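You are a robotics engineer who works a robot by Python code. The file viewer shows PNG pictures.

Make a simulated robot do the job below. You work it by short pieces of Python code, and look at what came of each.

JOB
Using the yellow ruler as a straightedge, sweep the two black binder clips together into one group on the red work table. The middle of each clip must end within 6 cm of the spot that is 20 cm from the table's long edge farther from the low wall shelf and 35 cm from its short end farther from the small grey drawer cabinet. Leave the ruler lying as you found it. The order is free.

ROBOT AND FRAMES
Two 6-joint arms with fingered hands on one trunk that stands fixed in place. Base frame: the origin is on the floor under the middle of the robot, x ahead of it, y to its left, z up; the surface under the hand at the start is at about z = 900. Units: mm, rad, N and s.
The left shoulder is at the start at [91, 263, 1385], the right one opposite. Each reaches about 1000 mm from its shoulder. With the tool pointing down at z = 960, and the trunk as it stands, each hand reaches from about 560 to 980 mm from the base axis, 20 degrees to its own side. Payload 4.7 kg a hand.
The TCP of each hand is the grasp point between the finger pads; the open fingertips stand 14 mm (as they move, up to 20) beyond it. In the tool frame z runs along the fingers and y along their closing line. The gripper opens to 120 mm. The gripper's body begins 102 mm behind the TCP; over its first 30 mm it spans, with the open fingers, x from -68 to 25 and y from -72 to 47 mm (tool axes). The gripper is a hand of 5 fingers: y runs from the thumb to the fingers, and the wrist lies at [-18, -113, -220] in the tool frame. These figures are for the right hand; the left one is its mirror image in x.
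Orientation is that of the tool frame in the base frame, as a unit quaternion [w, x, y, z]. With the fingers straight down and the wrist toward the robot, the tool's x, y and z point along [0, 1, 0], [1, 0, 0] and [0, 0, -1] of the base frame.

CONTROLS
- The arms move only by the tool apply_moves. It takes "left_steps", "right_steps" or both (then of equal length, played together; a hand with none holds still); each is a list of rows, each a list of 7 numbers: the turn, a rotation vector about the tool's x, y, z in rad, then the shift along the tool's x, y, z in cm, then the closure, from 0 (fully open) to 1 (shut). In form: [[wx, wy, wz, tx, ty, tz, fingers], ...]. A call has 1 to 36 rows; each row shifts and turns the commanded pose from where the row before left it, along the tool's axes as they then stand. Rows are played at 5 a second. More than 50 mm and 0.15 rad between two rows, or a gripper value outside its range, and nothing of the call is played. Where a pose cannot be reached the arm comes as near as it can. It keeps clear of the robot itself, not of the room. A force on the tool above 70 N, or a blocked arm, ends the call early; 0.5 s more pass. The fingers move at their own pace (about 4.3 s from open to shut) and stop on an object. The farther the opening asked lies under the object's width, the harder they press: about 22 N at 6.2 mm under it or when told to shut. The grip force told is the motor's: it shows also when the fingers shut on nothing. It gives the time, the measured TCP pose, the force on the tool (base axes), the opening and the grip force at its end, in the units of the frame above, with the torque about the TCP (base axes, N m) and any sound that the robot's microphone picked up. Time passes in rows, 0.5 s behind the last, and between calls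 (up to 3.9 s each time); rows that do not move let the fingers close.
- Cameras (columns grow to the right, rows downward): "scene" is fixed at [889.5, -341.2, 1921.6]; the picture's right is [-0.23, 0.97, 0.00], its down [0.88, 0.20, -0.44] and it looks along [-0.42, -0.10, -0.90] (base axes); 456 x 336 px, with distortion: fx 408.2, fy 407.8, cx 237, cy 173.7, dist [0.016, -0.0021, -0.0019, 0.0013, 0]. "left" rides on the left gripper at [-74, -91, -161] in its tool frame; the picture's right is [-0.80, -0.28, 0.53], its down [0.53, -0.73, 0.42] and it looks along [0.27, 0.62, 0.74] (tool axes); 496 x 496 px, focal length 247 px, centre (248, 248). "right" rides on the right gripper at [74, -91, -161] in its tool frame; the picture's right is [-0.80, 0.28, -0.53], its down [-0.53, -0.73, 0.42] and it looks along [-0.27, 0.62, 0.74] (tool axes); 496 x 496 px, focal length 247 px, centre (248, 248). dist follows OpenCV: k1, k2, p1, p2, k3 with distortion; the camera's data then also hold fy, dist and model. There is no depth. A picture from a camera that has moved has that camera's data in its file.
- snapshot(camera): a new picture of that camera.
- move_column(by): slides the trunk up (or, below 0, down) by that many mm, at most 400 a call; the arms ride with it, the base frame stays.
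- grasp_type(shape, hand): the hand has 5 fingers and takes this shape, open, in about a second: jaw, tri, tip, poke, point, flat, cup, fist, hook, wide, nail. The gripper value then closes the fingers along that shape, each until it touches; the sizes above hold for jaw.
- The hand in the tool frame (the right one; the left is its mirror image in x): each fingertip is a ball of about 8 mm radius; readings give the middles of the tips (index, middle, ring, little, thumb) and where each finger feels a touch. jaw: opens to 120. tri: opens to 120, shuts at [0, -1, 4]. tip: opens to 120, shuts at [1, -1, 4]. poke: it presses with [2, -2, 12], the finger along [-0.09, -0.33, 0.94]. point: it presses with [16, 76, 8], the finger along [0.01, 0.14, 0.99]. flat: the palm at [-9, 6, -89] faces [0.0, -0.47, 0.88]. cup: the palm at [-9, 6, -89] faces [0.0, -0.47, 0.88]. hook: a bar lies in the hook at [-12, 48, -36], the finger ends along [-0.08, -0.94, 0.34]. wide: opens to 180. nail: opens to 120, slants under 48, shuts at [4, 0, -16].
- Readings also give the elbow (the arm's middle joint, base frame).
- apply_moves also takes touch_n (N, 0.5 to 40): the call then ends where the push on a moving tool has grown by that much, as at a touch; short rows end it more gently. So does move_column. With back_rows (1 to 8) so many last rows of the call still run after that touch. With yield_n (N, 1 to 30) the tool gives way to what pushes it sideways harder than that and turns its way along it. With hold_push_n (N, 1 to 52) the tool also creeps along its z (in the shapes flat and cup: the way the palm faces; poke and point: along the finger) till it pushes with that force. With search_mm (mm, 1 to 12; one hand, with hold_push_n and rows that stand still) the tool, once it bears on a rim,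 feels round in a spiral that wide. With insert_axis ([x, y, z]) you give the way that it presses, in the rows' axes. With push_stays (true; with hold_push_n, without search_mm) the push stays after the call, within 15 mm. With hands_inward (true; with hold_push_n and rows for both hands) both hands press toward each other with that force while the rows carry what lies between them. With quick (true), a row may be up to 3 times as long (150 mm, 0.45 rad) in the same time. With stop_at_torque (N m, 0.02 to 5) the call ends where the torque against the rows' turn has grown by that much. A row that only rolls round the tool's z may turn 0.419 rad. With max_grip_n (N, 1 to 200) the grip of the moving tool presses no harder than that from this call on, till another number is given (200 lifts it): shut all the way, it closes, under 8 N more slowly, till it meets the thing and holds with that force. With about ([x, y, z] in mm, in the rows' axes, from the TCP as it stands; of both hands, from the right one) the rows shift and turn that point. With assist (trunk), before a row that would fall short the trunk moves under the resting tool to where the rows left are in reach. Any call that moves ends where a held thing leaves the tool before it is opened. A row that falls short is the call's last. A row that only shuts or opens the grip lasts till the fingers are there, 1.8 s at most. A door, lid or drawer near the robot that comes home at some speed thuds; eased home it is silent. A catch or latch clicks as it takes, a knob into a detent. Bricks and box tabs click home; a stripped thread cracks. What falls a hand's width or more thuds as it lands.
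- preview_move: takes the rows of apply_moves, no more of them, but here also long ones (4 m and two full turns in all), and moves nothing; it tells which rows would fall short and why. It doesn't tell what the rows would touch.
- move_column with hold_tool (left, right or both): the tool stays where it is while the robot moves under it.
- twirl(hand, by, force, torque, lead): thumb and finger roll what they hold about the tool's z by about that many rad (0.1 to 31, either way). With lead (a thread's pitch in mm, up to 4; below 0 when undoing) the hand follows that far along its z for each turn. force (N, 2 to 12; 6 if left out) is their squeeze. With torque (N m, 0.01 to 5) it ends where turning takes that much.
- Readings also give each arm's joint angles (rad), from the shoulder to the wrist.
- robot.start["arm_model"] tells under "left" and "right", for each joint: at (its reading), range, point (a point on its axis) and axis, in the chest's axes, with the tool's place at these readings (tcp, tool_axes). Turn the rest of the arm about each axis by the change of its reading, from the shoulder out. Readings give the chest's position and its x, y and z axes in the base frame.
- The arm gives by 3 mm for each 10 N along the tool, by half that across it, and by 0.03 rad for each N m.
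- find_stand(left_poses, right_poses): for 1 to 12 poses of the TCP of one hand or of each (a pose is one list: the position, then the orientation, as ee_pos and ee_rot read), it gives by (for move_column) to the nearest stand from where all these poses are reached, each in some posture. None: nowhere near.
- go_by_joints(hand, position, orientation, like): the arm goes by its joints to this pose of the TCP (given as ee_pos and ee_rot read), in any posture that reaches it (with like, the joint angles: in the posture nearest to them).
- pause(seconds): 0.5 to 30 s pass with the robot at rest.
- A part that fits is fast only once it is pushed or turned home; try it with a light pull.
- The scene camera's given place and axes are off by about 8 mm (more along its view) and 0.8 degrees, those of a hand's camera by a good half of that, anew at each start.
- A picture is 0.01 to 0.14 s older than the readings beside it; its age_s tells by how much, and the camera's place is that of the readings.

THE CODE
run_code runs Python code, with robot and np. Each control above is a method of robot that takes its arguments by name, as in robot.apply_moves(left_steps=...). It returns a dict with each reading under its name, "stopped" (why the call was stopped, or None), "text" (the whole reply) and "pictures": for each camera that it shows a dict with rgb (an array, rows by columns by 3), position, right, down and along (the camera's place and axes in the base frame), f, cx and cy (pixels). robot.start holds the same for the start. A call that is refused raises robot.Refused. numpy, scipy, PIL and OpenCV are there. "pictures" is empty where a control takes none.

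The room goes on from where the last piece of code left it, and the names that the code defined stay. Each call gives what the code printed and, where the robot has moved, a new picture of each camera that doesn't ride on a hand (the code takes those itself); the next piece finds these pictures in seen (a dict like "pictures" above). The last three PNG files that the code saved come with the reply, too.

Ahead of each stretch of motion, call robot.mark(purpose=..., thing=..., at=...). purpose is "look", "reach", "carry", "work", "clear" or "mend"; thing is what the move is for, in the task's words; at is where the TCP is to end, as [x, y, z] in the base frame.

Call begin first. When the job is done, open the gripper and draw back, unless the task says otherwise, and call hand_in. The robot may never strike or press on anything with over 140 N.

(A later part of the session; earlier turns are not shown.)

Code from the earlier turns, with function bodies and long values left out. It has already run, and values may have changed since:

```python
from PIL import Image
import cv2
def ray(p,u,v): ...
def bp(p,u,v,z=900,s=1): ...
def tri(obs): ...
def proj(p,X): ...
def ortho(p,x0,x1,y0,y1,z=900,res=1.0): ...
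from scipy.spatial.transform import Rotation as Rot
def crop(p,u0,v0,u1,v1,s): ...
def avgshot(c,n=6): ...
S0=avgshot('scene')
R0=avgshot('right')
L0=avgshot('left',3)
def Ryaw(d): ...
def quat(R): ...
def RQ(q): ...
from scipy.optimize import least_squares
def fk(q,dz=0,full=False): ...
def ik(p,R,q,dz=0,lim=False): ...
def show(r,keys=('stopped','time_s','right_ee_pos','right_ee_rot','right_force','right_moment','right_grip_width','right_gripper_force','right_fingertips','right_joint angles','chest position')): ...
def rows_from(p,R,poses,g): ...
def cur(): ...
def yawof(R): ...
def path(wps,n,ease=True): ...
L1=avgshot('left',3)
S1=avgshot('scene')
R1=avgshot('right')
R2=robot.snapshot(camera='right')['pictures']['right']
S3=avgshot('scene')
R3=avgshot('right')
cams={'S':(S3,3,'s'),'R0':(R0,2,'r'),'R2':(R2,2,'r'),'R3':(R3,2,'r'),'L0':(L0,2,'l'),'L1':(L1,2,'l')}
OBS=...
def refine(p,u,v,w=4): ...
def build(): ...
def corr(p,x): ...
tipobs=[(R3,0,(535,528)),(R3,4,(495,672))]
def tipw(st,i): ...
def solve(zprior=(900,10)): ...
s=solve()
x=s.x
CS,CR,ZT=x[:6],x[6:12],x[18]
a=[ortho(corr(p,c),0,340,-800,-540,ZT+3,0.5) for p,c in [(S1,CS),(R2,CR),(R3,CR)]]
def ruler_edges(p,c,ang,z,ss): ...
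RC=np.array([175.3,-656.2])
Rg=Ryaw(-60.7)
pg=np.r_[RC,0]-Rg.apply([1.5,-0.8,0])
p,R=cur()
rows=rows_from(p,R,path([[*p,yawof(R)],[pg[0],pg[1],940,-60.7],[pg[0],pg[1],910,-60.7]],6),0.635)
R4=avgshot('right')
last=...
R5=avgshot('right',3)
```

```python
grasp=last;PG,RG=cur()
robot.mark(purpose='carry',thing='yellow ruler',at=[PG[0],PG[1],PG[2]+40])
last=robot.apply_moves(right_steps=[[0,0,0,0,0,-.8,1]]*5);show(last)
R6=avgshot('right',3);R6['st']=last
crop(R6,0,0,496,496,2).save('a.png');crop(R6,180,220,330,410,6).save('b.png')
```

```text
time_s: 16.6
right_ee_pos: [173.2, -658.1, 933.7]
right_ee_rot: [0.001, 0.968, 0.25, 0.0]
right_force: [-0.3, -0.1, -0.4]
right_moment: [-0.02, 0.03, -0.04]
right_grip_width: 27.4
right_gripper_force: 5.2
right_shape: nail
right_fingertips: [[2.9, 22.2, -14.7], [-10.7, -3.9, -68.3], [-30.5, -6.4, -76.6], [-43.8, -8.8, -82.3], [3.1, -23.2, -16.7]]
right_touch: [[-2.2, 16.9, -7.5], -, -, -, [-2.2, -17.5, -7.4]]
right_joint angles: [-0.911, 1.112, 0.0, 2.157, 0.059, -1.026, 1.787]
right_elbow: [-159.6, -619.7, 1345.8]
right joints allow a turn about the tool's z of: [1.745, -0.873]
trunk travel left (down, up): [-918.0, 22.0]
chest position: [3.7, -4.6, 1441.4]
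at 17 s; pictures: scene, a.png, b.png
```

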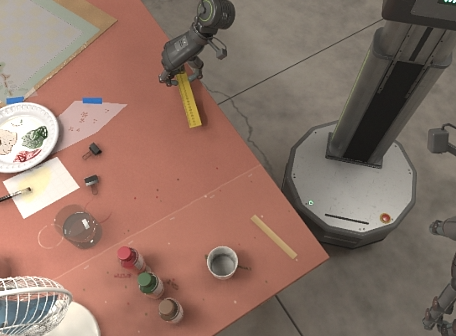

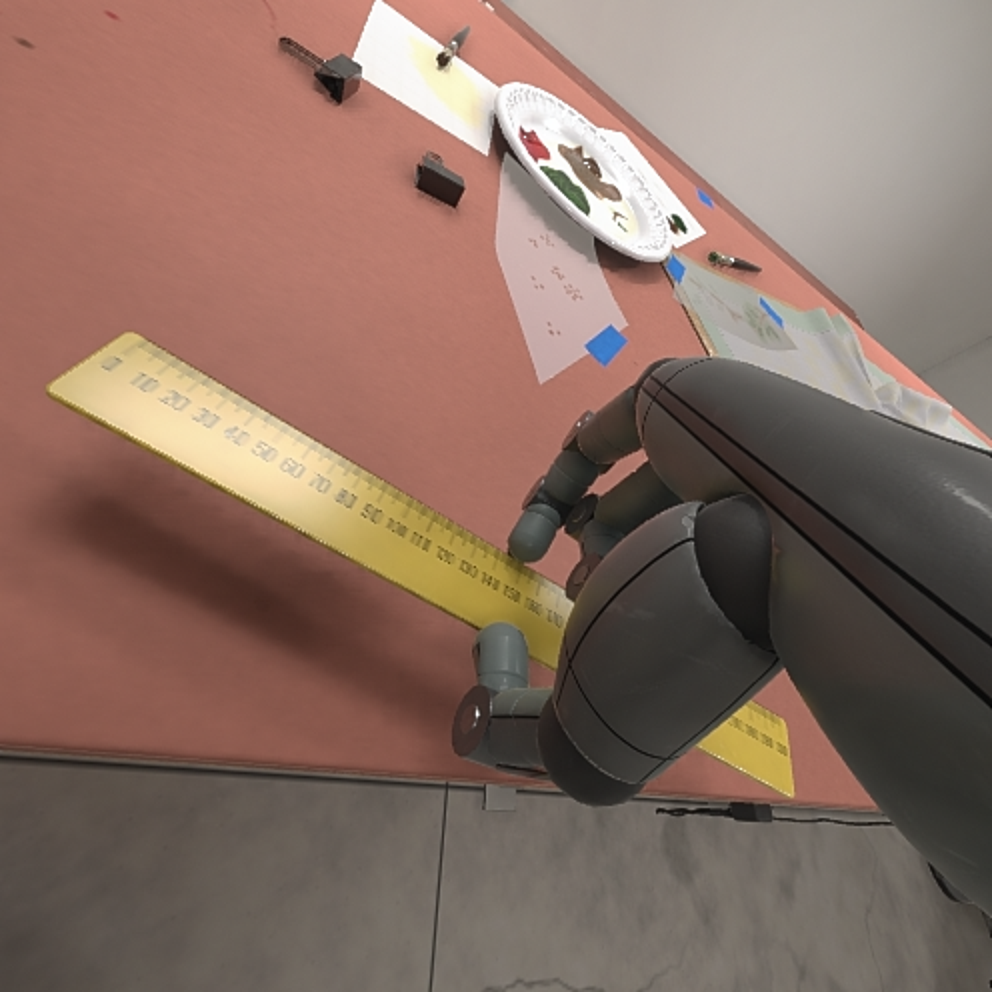

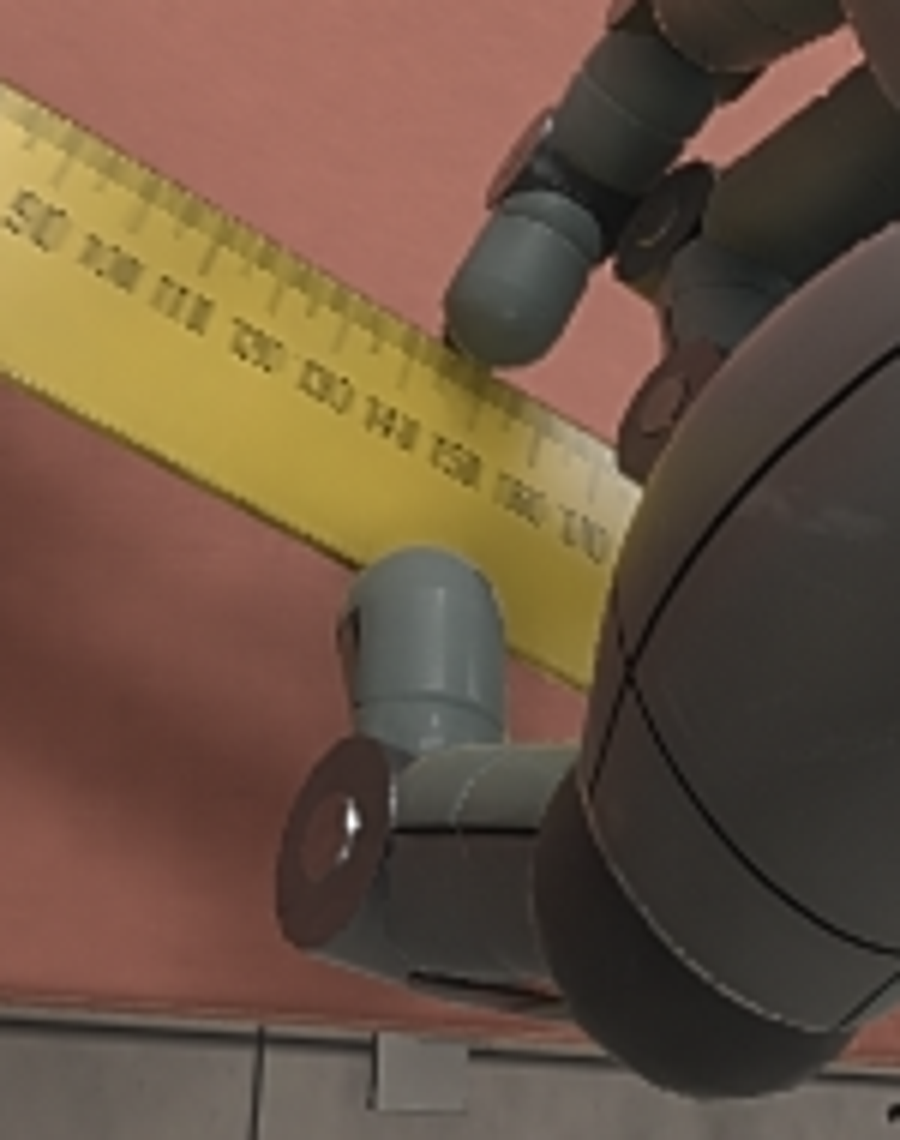

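```python
cams.update(R4=(R4,2,'r'),R5=(R5,2,'r'),R6=(R6,2,'r'))
OBS['K'].update(R4=(562,360),R5=(579,345),R6=(540,384));OBS['J'].update(R4=(502,128),R5=(512,111),R6=(488,156));OBS['T'].update(R4=(627,324),R5=(642,311),R6=(606,345))
OBS['e']['R6']=(24,42);OBS['g']['R6']=(112,14)
s=solve((899.8,.4));x=s.x;CS,CR,ZT=x[:6],x[6:12],x[18]
print(x[:19],np.sqrt(np.mean(s.fun**2)),np.abs(s.fun).max());PT=dict(zip(OBS,x[19:].reshape(-1,2).round(1)));print(PT)
Sc=corr(S3,CS)
A=np.r_[PT['A']];e=bp(Sc,424,0,ZT,3)[:2]-A;e/=np.linalg.norm(e);n_=np.array([-e[1],e[0]])
print('edge dir',np.degrees(np.arctan2(e[1],e[0])), (bp(Sc,640,1005,ZT,3)[:2]-A)@e,(bp(corr(R3,CR),300,781,ZT,2)[:2]-A)@n_,(bp(Sc,781,492,ZT,3)[:2]-A)@n_)
GOAL=A+350*e+200*n_;print('goal',GOAL)
far=bp(corr(R2,CR),372,16,ZT,2)[:2]-A;print('far corner',far@e,far@n_)
def totool(st,X): return RQ(st['right_ee_rot']).inv().apply(np.array(X)-st['right_ee_pos'])
c5=[bp(corr(R5,CR),*uv,ZT+2.5,2) for uv in [(127,318),(38,381),(777,720),(783,795)]]
print(np.array(c5),totool(grasp,c5))
c4=np.array([bp(corr(R4,CR),*uv,ZT+2.5,2) for uv in [(137,346),(58,405),(745,718),(750,790)]]);print('orig',c4,c4.mean(0))
M0=totool(grasp,c5)
def rulerfit(p,uvs):
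    pc=corr(p,CR);st=p['st']
    def T(x): return Rot.from_rotvec(x[3:]).apply(M0-[0,0,-8])+[0,0,-8]+x[:3]
    def f(x):
        uv=proj(pc,RQ(st['right_ee_rot']).apply(T(x))+st['right_ee_pos'])
        return np.r_[np.concatenate([uv[i]-((np.array(q)+.5)/2-.5) for i,q in enumerate(uvs) if q is not None])/.5,x[:3]/1]
    s=least_squares(f,np.zeros(6));print('fit',s.x[:3],np.degrees(s.x[3:]),np.abs(s.fun).max());return T(s.x),s.x
M6,x6=rulerfit(R6,[(131,330),(44,390),(784,716),(795,795)]);print(M6)
im=ortho(Sc,150,800,-1100,-450,ZT,0.6)
def px(X,x1=800,y1=-450,res=.6): return (int(round((y1-X[1])/res)),int(round((x1-X[0])/res)))
def grid(im):
    for xx in range(200,801,50): cv2.line(im,px((xx,-450)),px((xx,-1100)),(90,90,90),1);cv2.putText(im,str(xx),px((xx,-452)),0,.5,(0,0,0))
    for yy in range(-1100,-449,50): cv2.line(im,px((150,yy)),px((800,yy)),(90,90,90),1);cv2.putText(im,str(yy),px((790,yy)),0,.5,(0,0,0))
    cv2.circle(im,px(GOAL),100,(0,255,0),1);cv2.circle(im,px(GOAL),3,(0,255,0),-1);return im
Image.fromarray(grid(im)).save('a.png')
Image.fromarray(grid(ortho(corr(R1,CR),150,800,-1100,-450,ZT,0.6))).save('b.png')
crop(R6,130,0,350,140,6).save('c.png')
```

```text
[  3.455  -7.064  10.244  -0.012   0.008   0.001   0.221  -1.755   1.75
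   0.002   0.      0.002   0.522   1.728   3.962  -0.001   0.003  -0.001
 899.854] 0.7059372222163685 1.8711914505955938
{'A': array([ 585. , -164.2]), 'b': array([ 495.5, -508.7]), 'c': array([ 407.7, -498.9]), 'd': array([ 464.4, -594.9]), 'e': array([ 507.6, -639. ]), 'f': array([ 528. , -633.8]), 'g': array([ 543.7, -689.8]), 'H': array([ 547.3, -844.4]), 'I': array([ 662.6, -950.4]), 'J': array([ 474.2, -941.3]), 'K': array([ 263.6, -810.1]), 'l': array([ 519. , -350.3]), 'M': array([ 610. , -242.6]), 'n': array([ 743.8, -370.1]), 'o': array([ 641.6, -566.3]), 'T': array([ 274.2, -914.2])}
edge dir -134.85009798121567 -1.866249122492569 -2.5997579409356515 1.5889044992399912
goal [ 479.952 -553.385]
far corner 7.565260576044877 816.8984147172077
[[ 319.235 -595.872  902.354]
 [ 302.51  -566.982  902.354]
 [  45.807 -751.697  902.354]
 [  29.596 -722.872  902.354]] [[ 157.21    15.675   -9.103]
 [ 156.565  -17.7     -9.167]
 [-157.479   19.61    -8.938]
 [-157.705  -13.459   -9.002]]
orig [[ 319.683 -597.856  902.354]
 [ 303.743 -569.3    902.354]
 [  47.792 -749.825  902.354]
 [  30.283 -721.931  902.354]] [ 175.376 -659.728  902.354]
fit [-1.04   1.133  1.615] [ 2.989 -1.101 -0.294] 2.122613257557191
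[[ 156.233   15.959   -3.67 ]
 [ 155.435  -17.364   -5.488]
 [-158.378   21.653   -9.302]
 [-158.757  -11.366  -11.096]]
at 17 s; pictures: a.png, b.png, c.png
```

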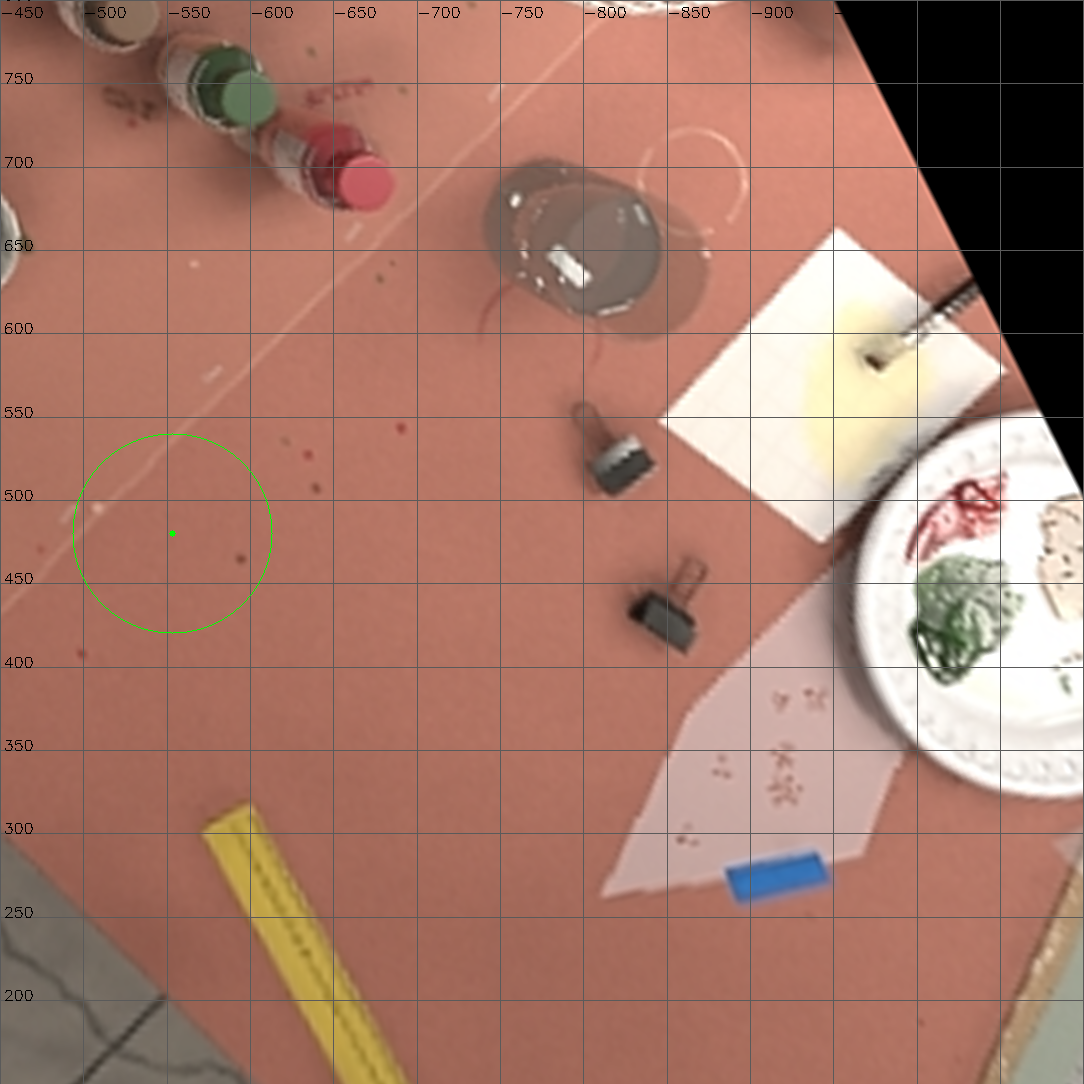

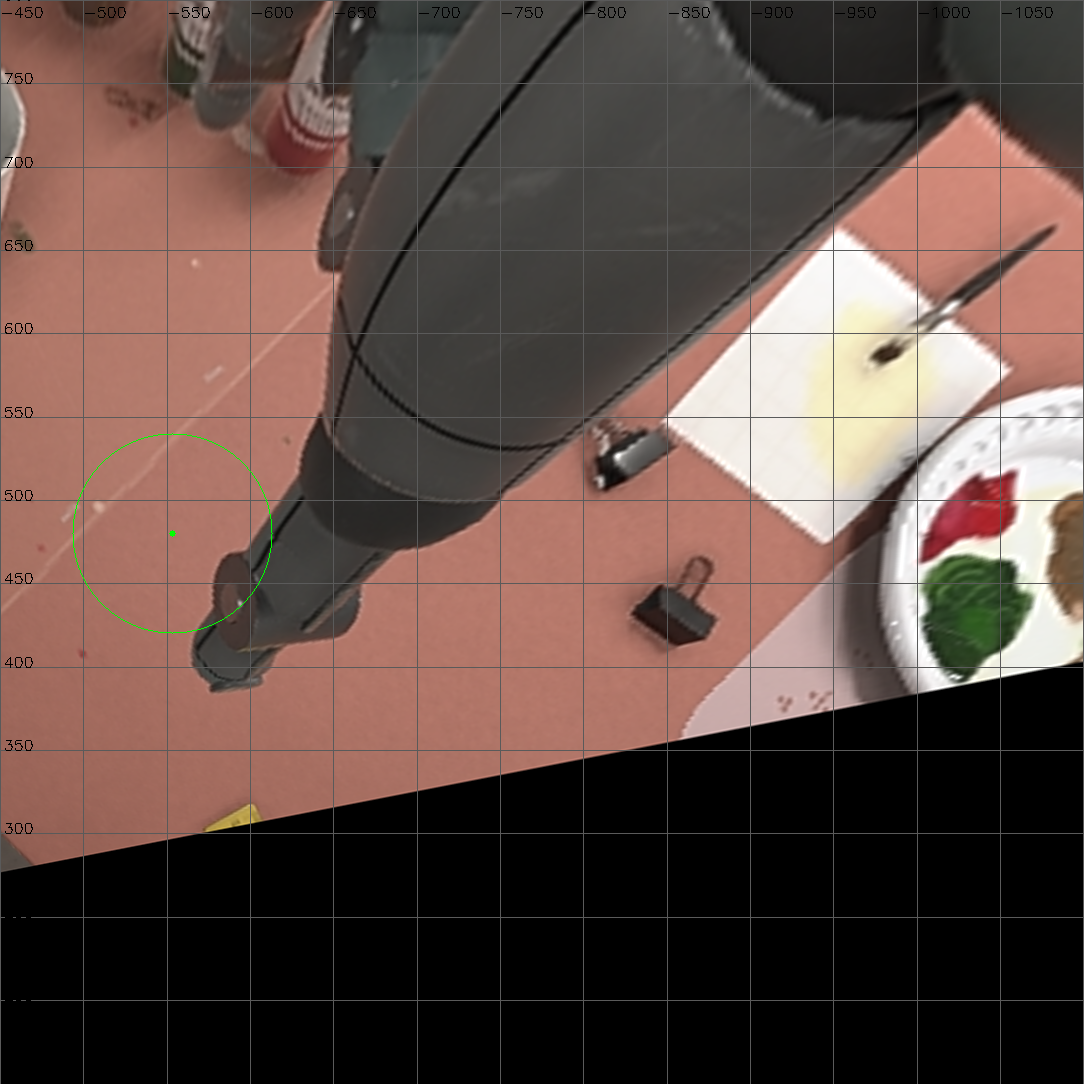

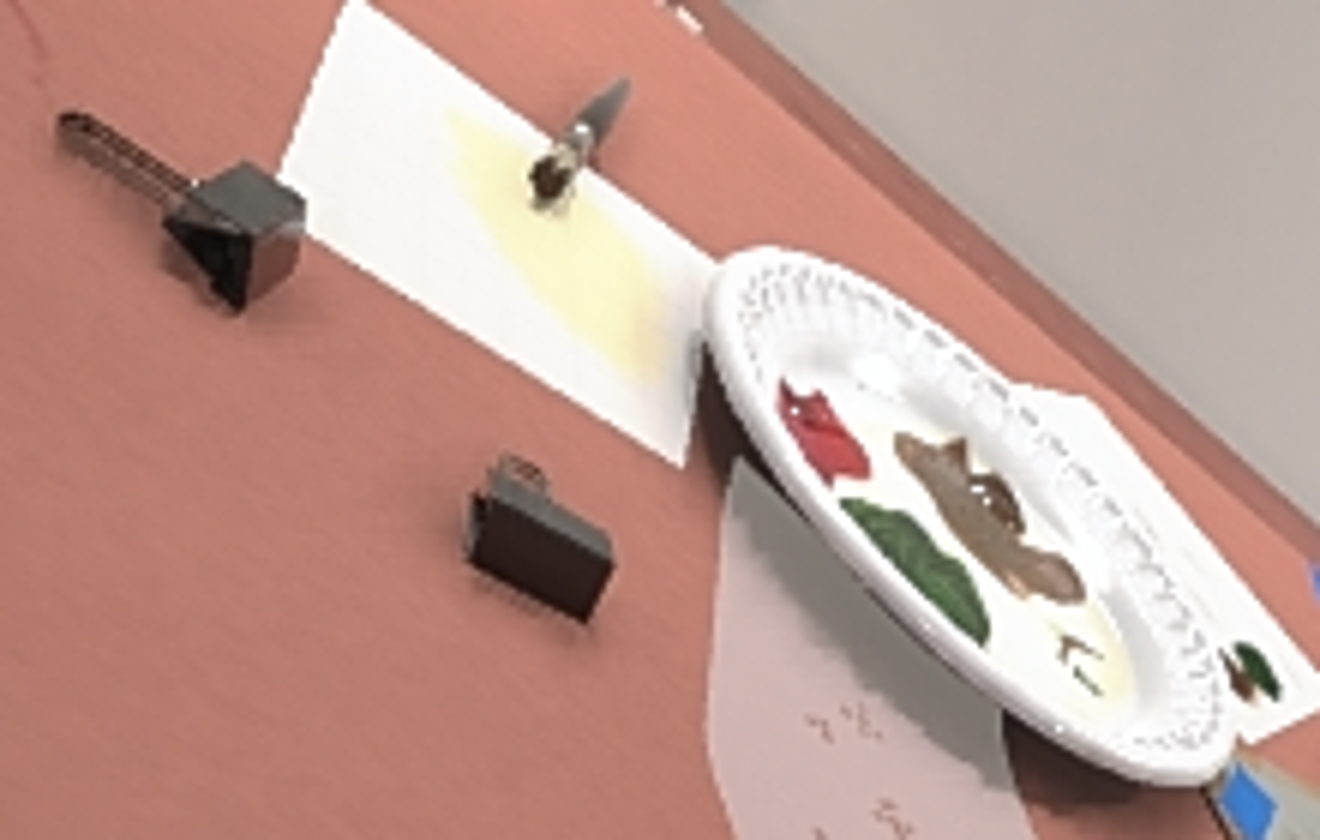

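```python
def axes(yaw):
    a=np.radians(yaw);return np.array([-np.sin(a),np.cos(a)]),-np.array([np.cos(a),np.sin(a)])
u1,n1=axes(-128);st1=768*u1-451*n1;print(st1)
robot.mark(purpose='carry',thing='yellow ruler',at=[st1[0],st1[1],898])
p,R=cur()
poses=path([[*p,yawof(R)],[245,-745,942,-97],[*st1,930,-128]],16)
rows=rows_from(p,R,poses,1)
pv=robot.preview_move(right_steps=rows)['text'];print(pv)
if 'every row' in pv:
    last=robot.apply_moves(right_steps=rows);show(last)
R7=avgshot('right',4);R7['st']=last;S7=avgshot('scene',4)
crop(R7,0,0,496,496,2).save('a.png');crop(S7,0,40,240,240,5).save('b.png')
```

```text
[ 327.529 -828.221]
every row is in reach
right fingertips at the last pose, as now bent (base frame): [[318.0, -847.0, 943.0], [323.0, -818.0, 997.0], [309.0, -805.0, 1005.0], [299.0, -794.0, 1011.0], [346.0, -811.0, 945.0]]
time_s: 19.1
right_ee_pos: [268.0, -767.7, 939.5]
right_ee_rot: [-0.002, 0.991, -0.137, 0.002]
right_force: [-0.9, 0.2, 0.0]
right_moment: [0.0, -0.03, 0.03]
right_grip_width: 10.7
right_gripper_force: 0.0
right_shape: nail
right_fingertips: [[4.1, 12.1, -15.1], [-10.4, -4.0, -55.9], [-29.5, -7.7, -65.4], [-43.3, -10.1, -74.8], [2.5, -16.2, -16.1]]
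right_joint angles: [-0.435, 1.14, 0.0, 1.808, 0.49, -1.525, 2.049]
right_elbow: [-29.4, -651.2, 1277.3]
right joints allow a turn about the tool's z of: [1.396, -1.396]
trunk travel left (down, up): [-918.0, 22.0]
chest position: [4.3, -5.5, 1440.4]
stopped in row 10 (right hand): the held thing left the tool; the commanded pose is now the measured one
at 19 s; pictures: scene, a.png, b.png
```

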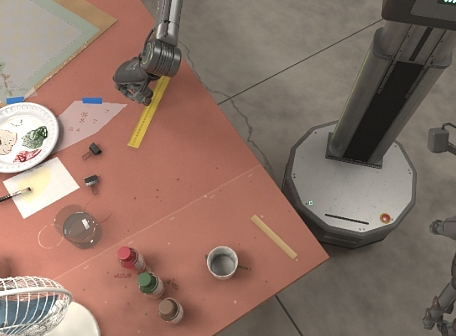

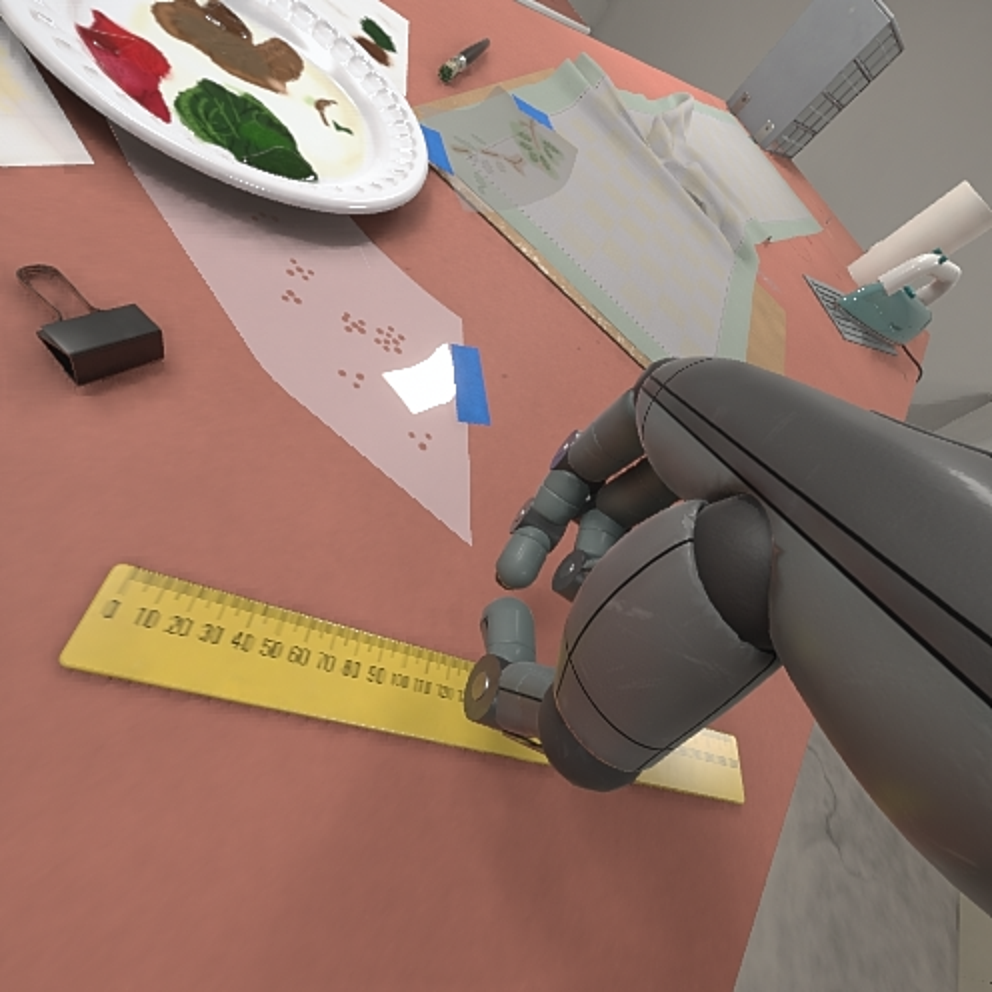

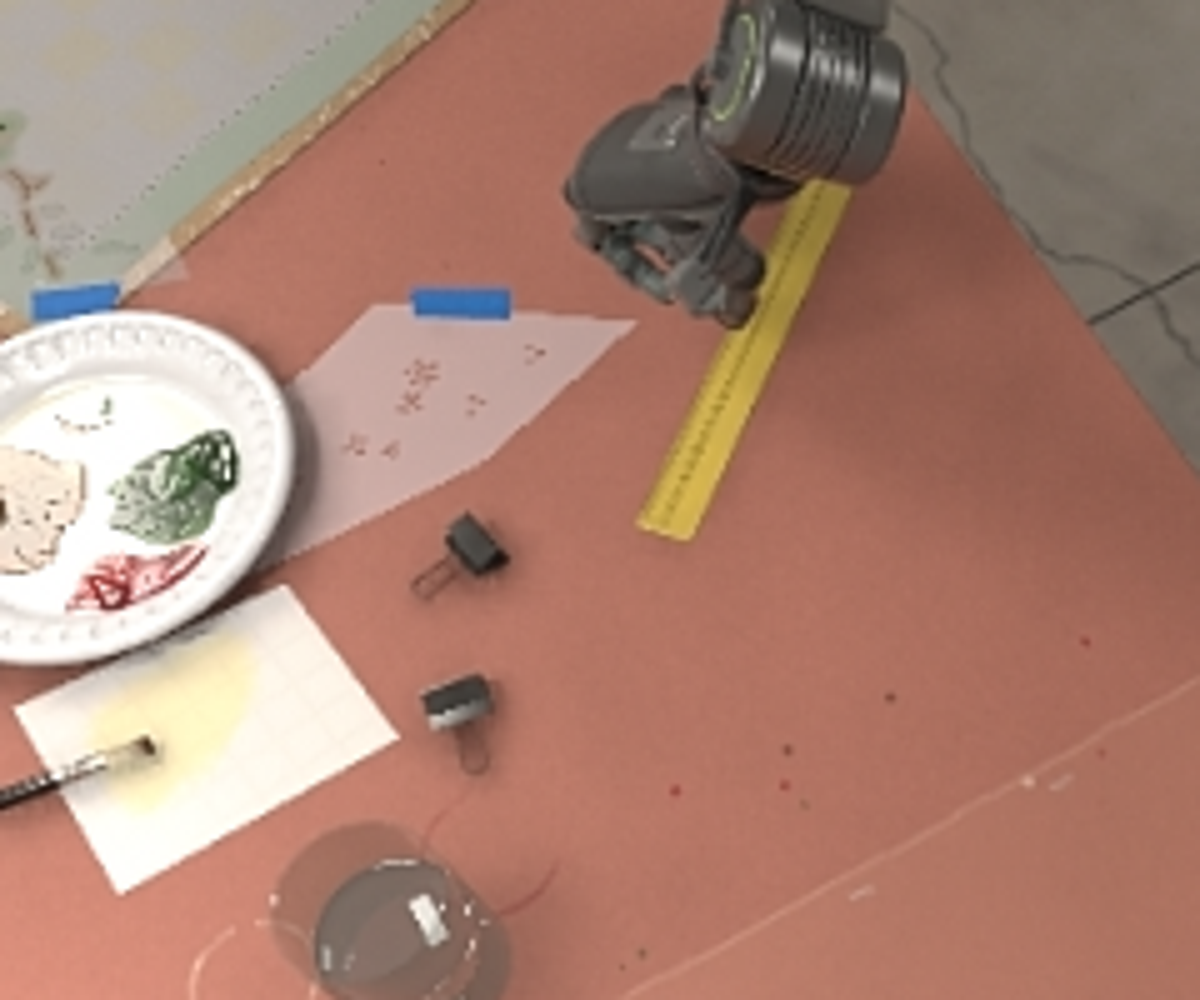

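```python
c7=np.array([bp(corr(R7,CR),*uv,ZT+3,2) for uv in [(117,562),(56,660),(737,736),(745,799)]]);print(c7,c7.mean(0))
d=(c7[0]+c7[1]-c7[2]-c7[3]);ang7=np.degrees(np.arctan2(d[1],d[0]));print(ang7,np.linalg.norm(d)/2)
print(bp(corr(S7,CS),637,525+200,ZT+3,5),bp(corr(S7,CS),692,540+200,ZT+3,5))
print(ruler_edges(corr(R7,CR),c7.mean(0)[:2],ang7,ZT+3,[-140,-120,40,60,80,100,120,140]))
print(bp(corr(R7,CR),472,546,ZT,2),PT['K'],bp(corr(R7,CR),93,163,ZT,2),PT['J'])
cab=bp(corr(R7,CR),770,150,ZT,2)[:2]-A;print('cabinet',cab@e,cab@n_)
ims=[np.array(crop(p,215,235,295,385,7)) for p in (R4,R5,R6,R7)]
Image.fromarray((255*(np.hstack(ims)/255.)**.7).astype(np.uint8)).save('a.png')
ims=[np.array(crop(R1,190,350,280,440,8)),np.array(crop(R1,230,180,320,270,8))]
Image.fromarray((255*(np.hstack(ims)/255.)**.7).astype(np.uint8)).save('b.png')
Image.fromarray(np.hstack([np.array(crop(R5,10,150,90,230,10)),np.array(crop(R7,20,270,100,350,10))])).save('c.png')
```

```text
[[ 394.472 -763.957  902.854]
 [ 397.306 -731.491  902.854]
 [  81.787 -742.031  902.854]
 [  84.895 -710.875  902.854]] [ 239.615 -737.088  902.854]
-3.8934060961372166 313.27084131594086
[ 395.602 -762.993  902.854] [ 397.731 -729.687  902.854]
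[[-140.     -18.75   -11.75   -15.25 ]
 [-120.     -18.75   -17.5    -18.125]
 [  40.     -18.25    16.5     -0.875]
 [  60.     -18.25    16.5     -0.875]
 [  80.     -18.25    15.75    -1.25 ]
 [ 100.     -18.25    16.75    -0.75 ]
 [ 120.     -18.25    16.75    -0.75 ]
 [ 140.     -18.      16.5     -0.75 ]]
[ 261.232 -810.915  899.854] [ 263.6 -810.1] [ 473.672 -943.532  899.854] [ 474.2 -941.3]
cabinet 2221.3548612992454 657.5352233110618
at 19 s; pictures: b.png, c.png
```

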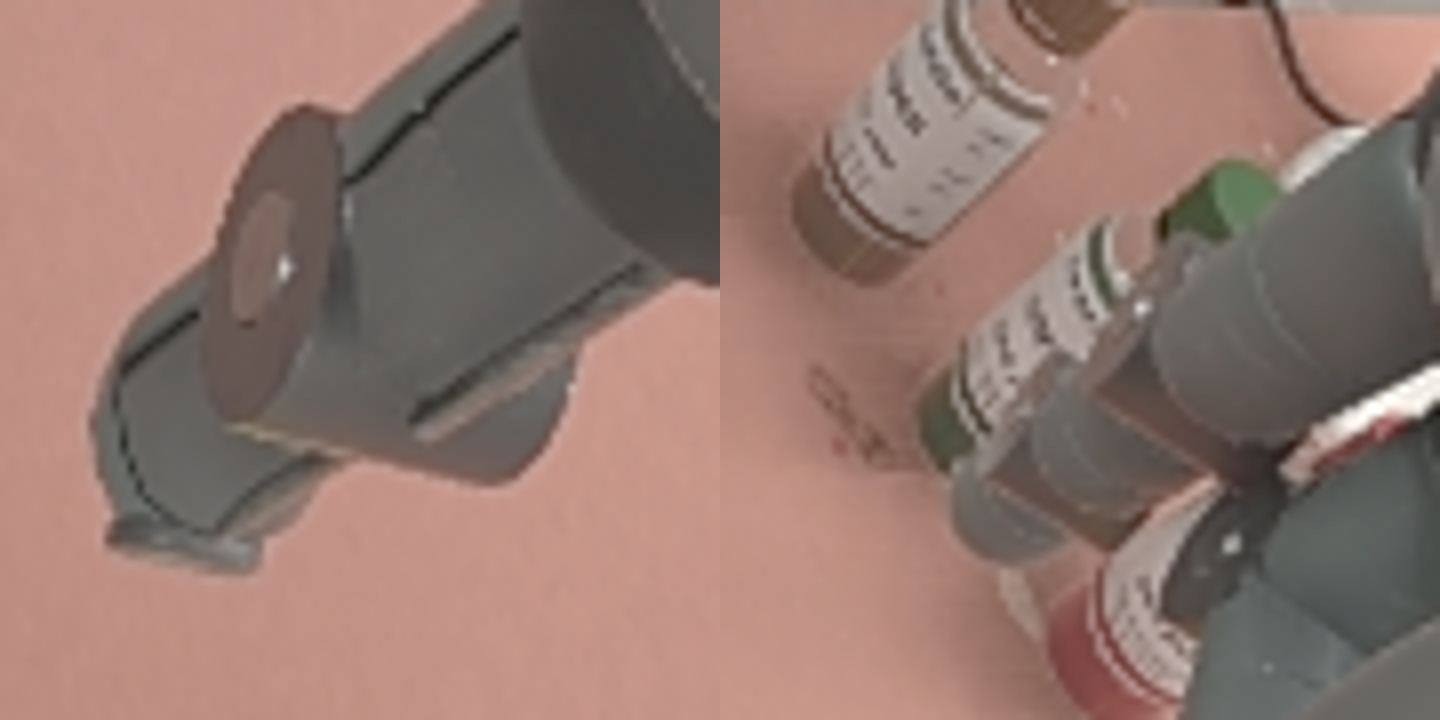

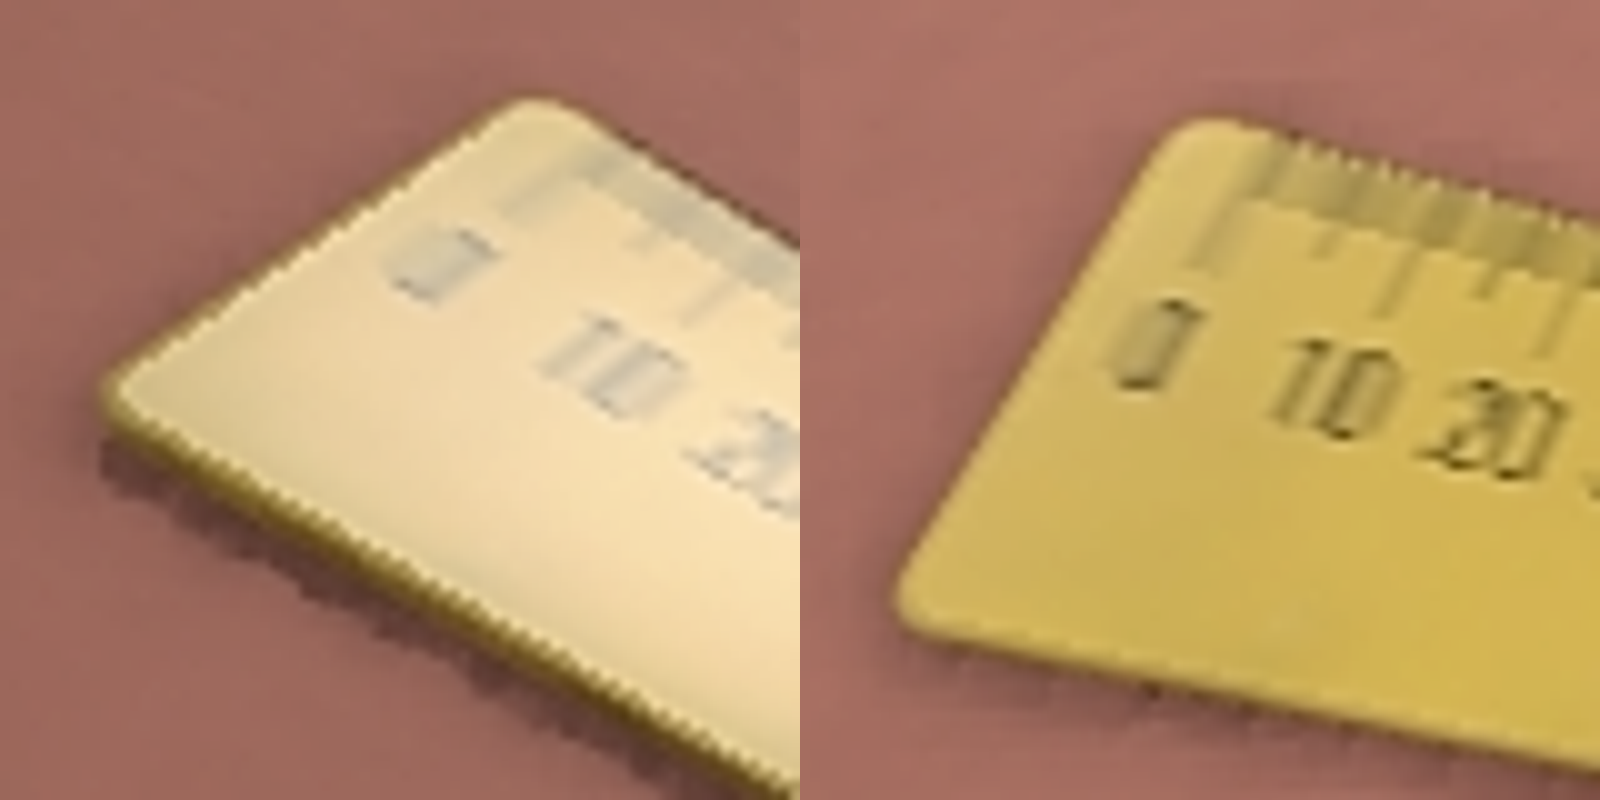

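View /workdir/runs/start0/a.png

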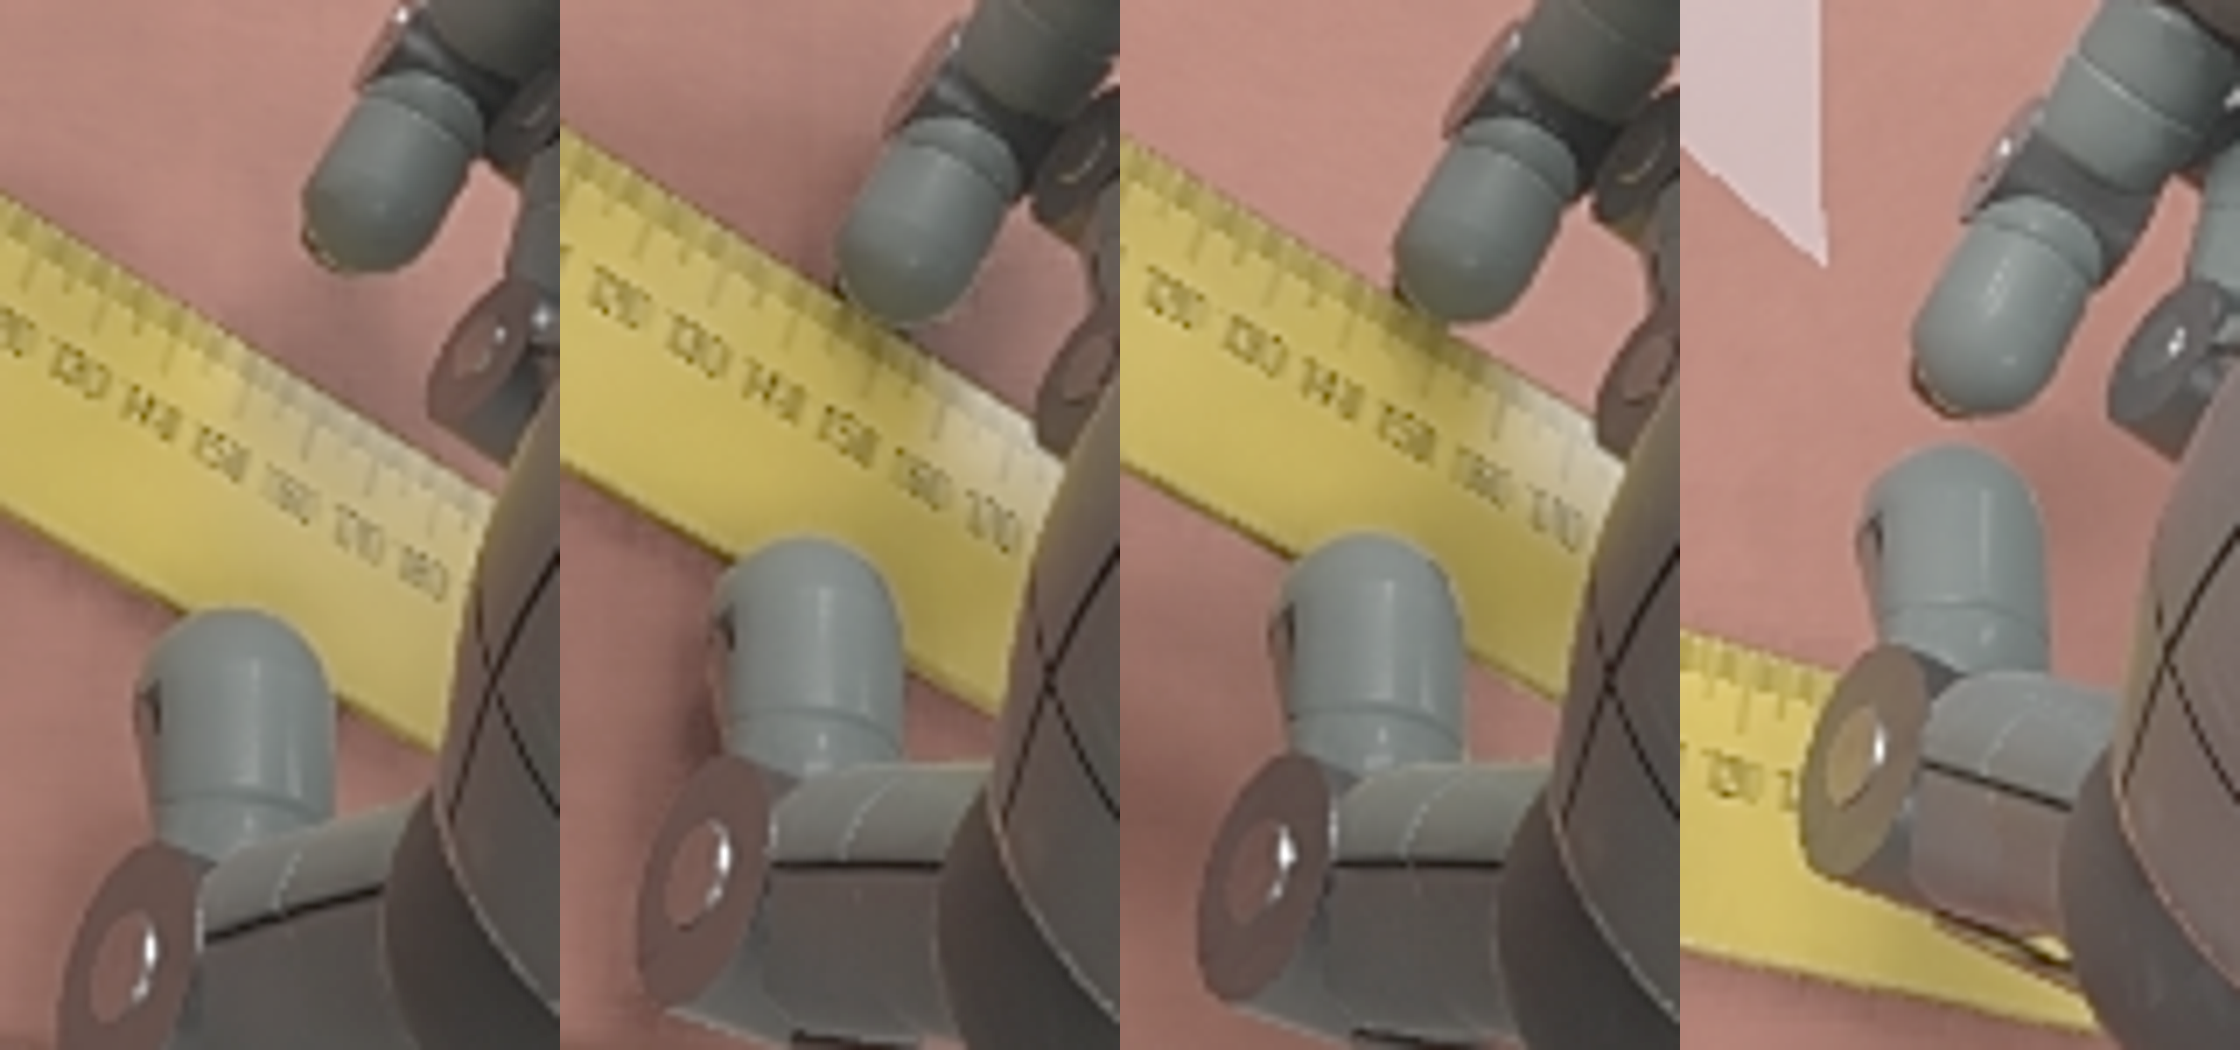

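```python
RC2=np.array([239.8,-736.5]);yw=-93.9
pg=np.r_[RC2,0]-Ryaw(yw).apply([0.5,-0.4,0])
robot.mark(purpose='mend',thing='yellow ruler',at=[pg[0],pg[1],893])
p,R=cur()
rows=rows_from(p,R,path([[*p,yawof(R)],[pg[0]+2,pg[1]-2,915,yw],[pg[0],pg[1],897,yw]],9),0.635)
last=robot.apply_moves(right_steps=rows);show(last)
R8=avgshot('right',3);R8['st']=last
print(ruler_edges(corr(R8,CR),(tipw(last,0)+tipw(last,4))[:2]/2,yawof(cur()[1])+90,ZT+2,[-140,20,40,60,80]))
crop(R8,0,0,496,496,2).save('a.png');crop(R8,180,220,330,410,6).save('b.png')
```

```text
time_s: 21.6
right_ee_pos: [239.3, -736.1, 895.1]
right_ee_rot: [0.001, 1.0, -0.031, -0.002]
right_force: [-0.2, 0.5, -0.2]
right_moment: [0.0, 0.03, -0.03]
right_grip_width: 43.2
right_gripper_force: 0.0
right_shape: nail
right_fingertips: [[2.2, 30.9, -13.1], [-10.3, -4.8, -56.4], [-29.5, -7.7, -65.4], [-43.3, -10.1, -74.8], [2.2, -31.0, -16.3]]
right_joint angles: [-0.529, 1.019, 0.0, 1.864, 0.298, -1.395, 1.909]
right_elbow: [-74.8, -622.8, 1248.7]
right joints allow a turn about the tool's z of: [1.571, -1.222]
trunk travel left (down, up): [-918.0, 22.0]
chest position: [4.3, -5.5, 1440.4]
[[-140.     -19.      15.5     -1.75 ]
 [  20.     -18.25    17.5     -0.375]
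 [  40.     -18.      17.25    -0.375]
 [  60.     -18.25    17.25    -0.5  ]
 [  80.     -18.      17.5     -0.25 ]]
at 22 s; pictures: scene, a.png, b.png
```

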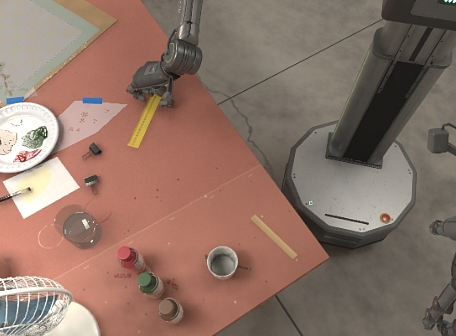

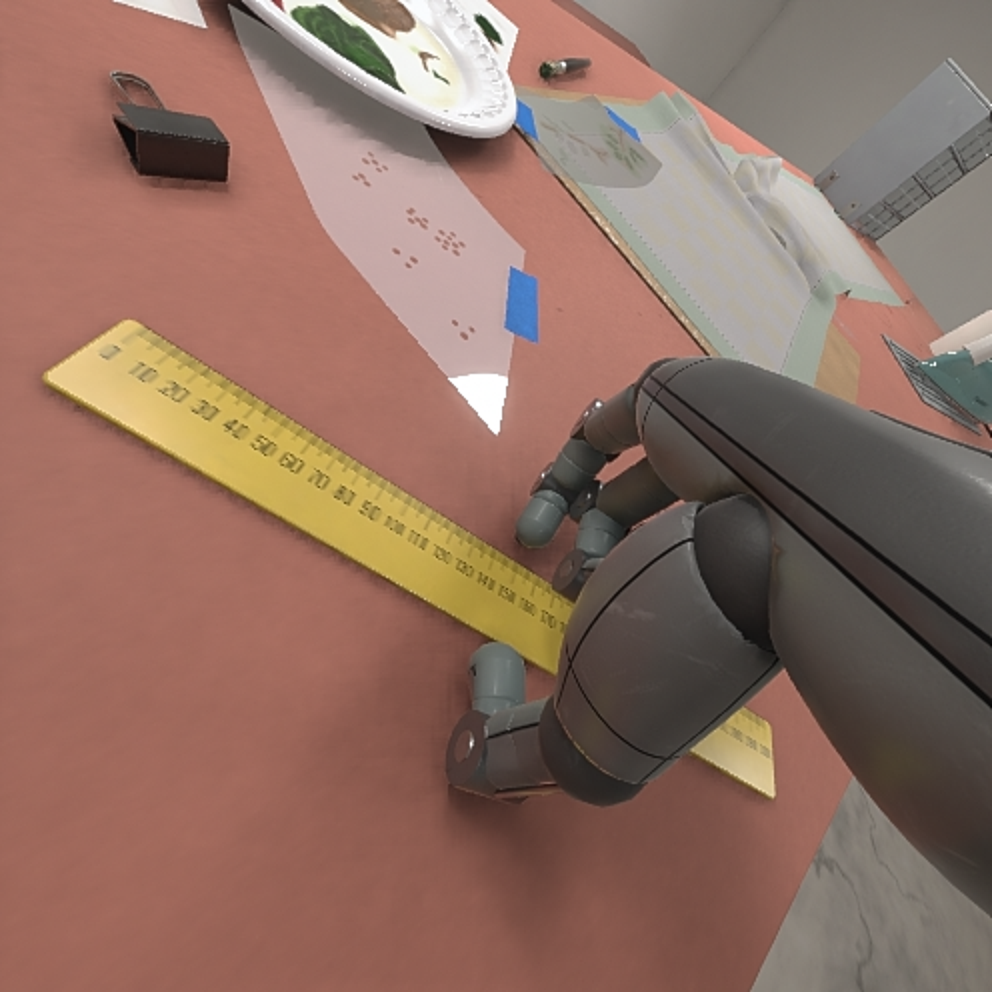

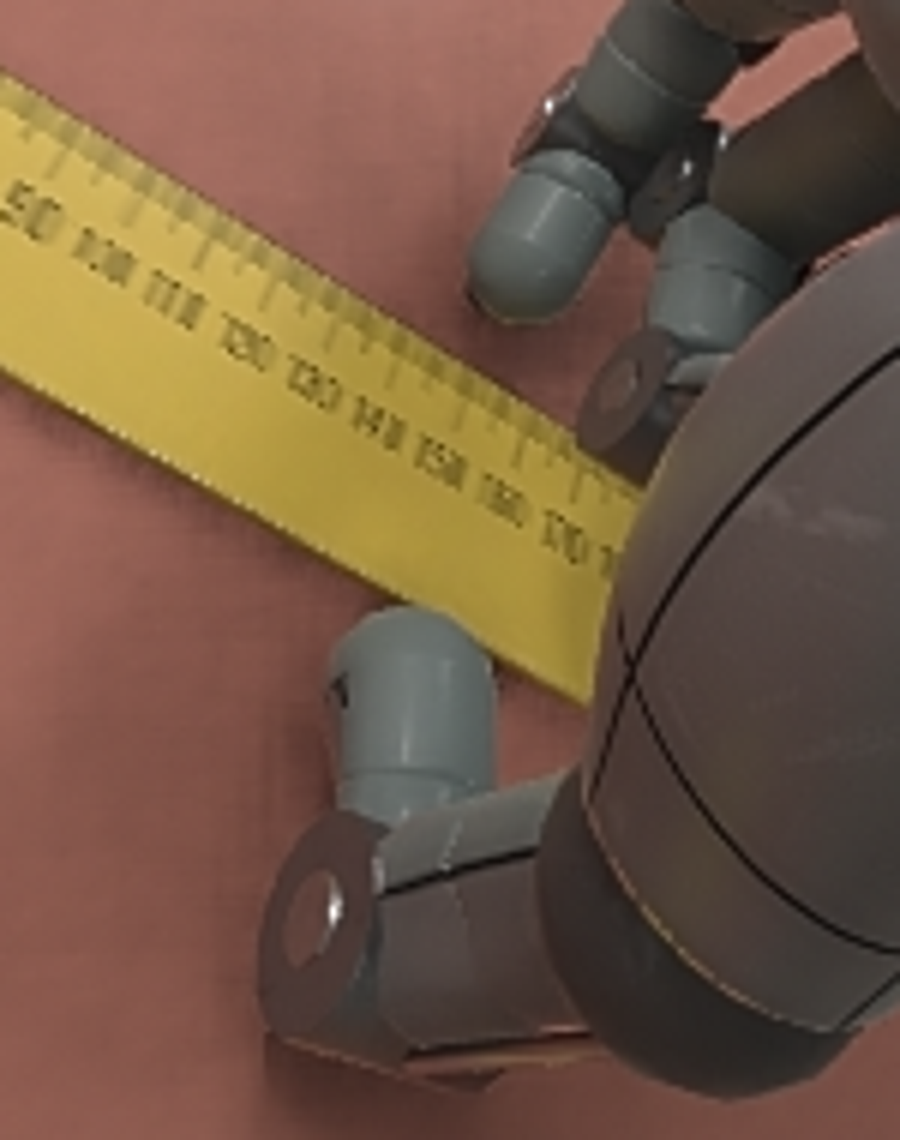

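```python
last=robot.apply_moves(right_steps=[[0,0,0,0,0,0,.635]]*5,hold_push_n=6);show(last)
for i in range(3):
    r=robot.snapshot(camera='right');print(r.get('right_touch'),r.get('right_force'))
```

```text
time_s: 23.0
right_ee_pos: [238.1, -737.3, 893.5]
right_ee_rot: [0.005, 0.999, -0.032, -0.001]
right_force: [-0.1, 0.8, 5.0]
right_mean force: [-0.29, -0.15, 2.8]
right_moment: [-0.1, -0.03, 0.01]
right_grip_width: 44.0
right_gripper_force: 0.1
right_shape: nail
right_fingertips: [[2.1, 30.9, -16.6], [-10.3, -4.8, -56.4], [-29.5, -7.7, -65.4], [-43.3, -10.1, -74.8], [2.1, -31.2, -17.3]]
right_touch: [[6.7, 26.1, -7.1], -, -, -, [1.8, -31.0, -7.1]]
right_joint angles: [-0.525, 1.009, 0.0, 1.854, 0.286, -1.391, 1.902]
right_elbow: [-75.7, -617.4, 1245.0]
right joints allow a turn about the tool's z of: [1.571, -1.222]
trunk travel left (down, up): [-918.0, 22.0]
chest position: [3.4, -3.3, 1441.1]
None None
None None
None None
at 23 s; pictures: scene
```

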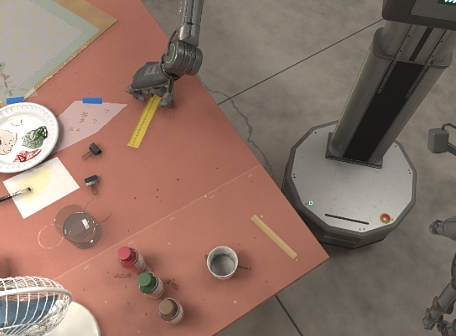

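```python
last=robot.apply_moves(right_steps=[[0,0,0,0,0,0,1]]*5,max_grip_n=14,hold_push_n=6);show(last)
R9=avgshot('right',3);R9['st']=last
crop(R9,0,0,496,496,2).save('a.png')
def tips(ps,f='b.png'):
    Image.fromarray((255*(np.hstack([np.array(crop(p,215,235,295,385,7)) for p in ps])/255.)**.7).astype(np.uint8)).save(f)
tips([R5,R8,R9])
```

```text
time_s: 25.3
right_ee_pos: [238.4, -737.1, 892.8]
right_ee_rot: [0.003, 0.999, -0.032, -0.003]
right_force: [-1.5, -2.6, 7.1]
right_mean force: [-1.84, -1.11, 6.65]
right_moment: [0.0, -0.03, -0.04]
right_grip_width: 28.5
right_gripper_force: 13.9
right_shape: nail
right_fingertips: [[3.3, 21.9, -15.2], [-9.8, -3.9, -68.8], [-29.3, -6.8, -77.0], [-43.1, -6.7, -84.3], [3.3, -24.7, -16.4]]
right_touch: [[-0.1, 17.5, -7.7], -, -, -, [-2.0, -18.1, -8.1]]
right_joint angles: [-0.524, 1.011, 0.0, 1.852, 0.288, -1.389, 1.902]
right_elbow: [-75.6, -621.0, 1242.5]
right joints allow a turn about the tool's z of: [1.571, -1.222]
trunk travel left (down, up): [-918.0, 22.0]
chest position: [3.0, -3.1, 1441.1]
at 25 s; pictures: scene, a.png, b.png
```

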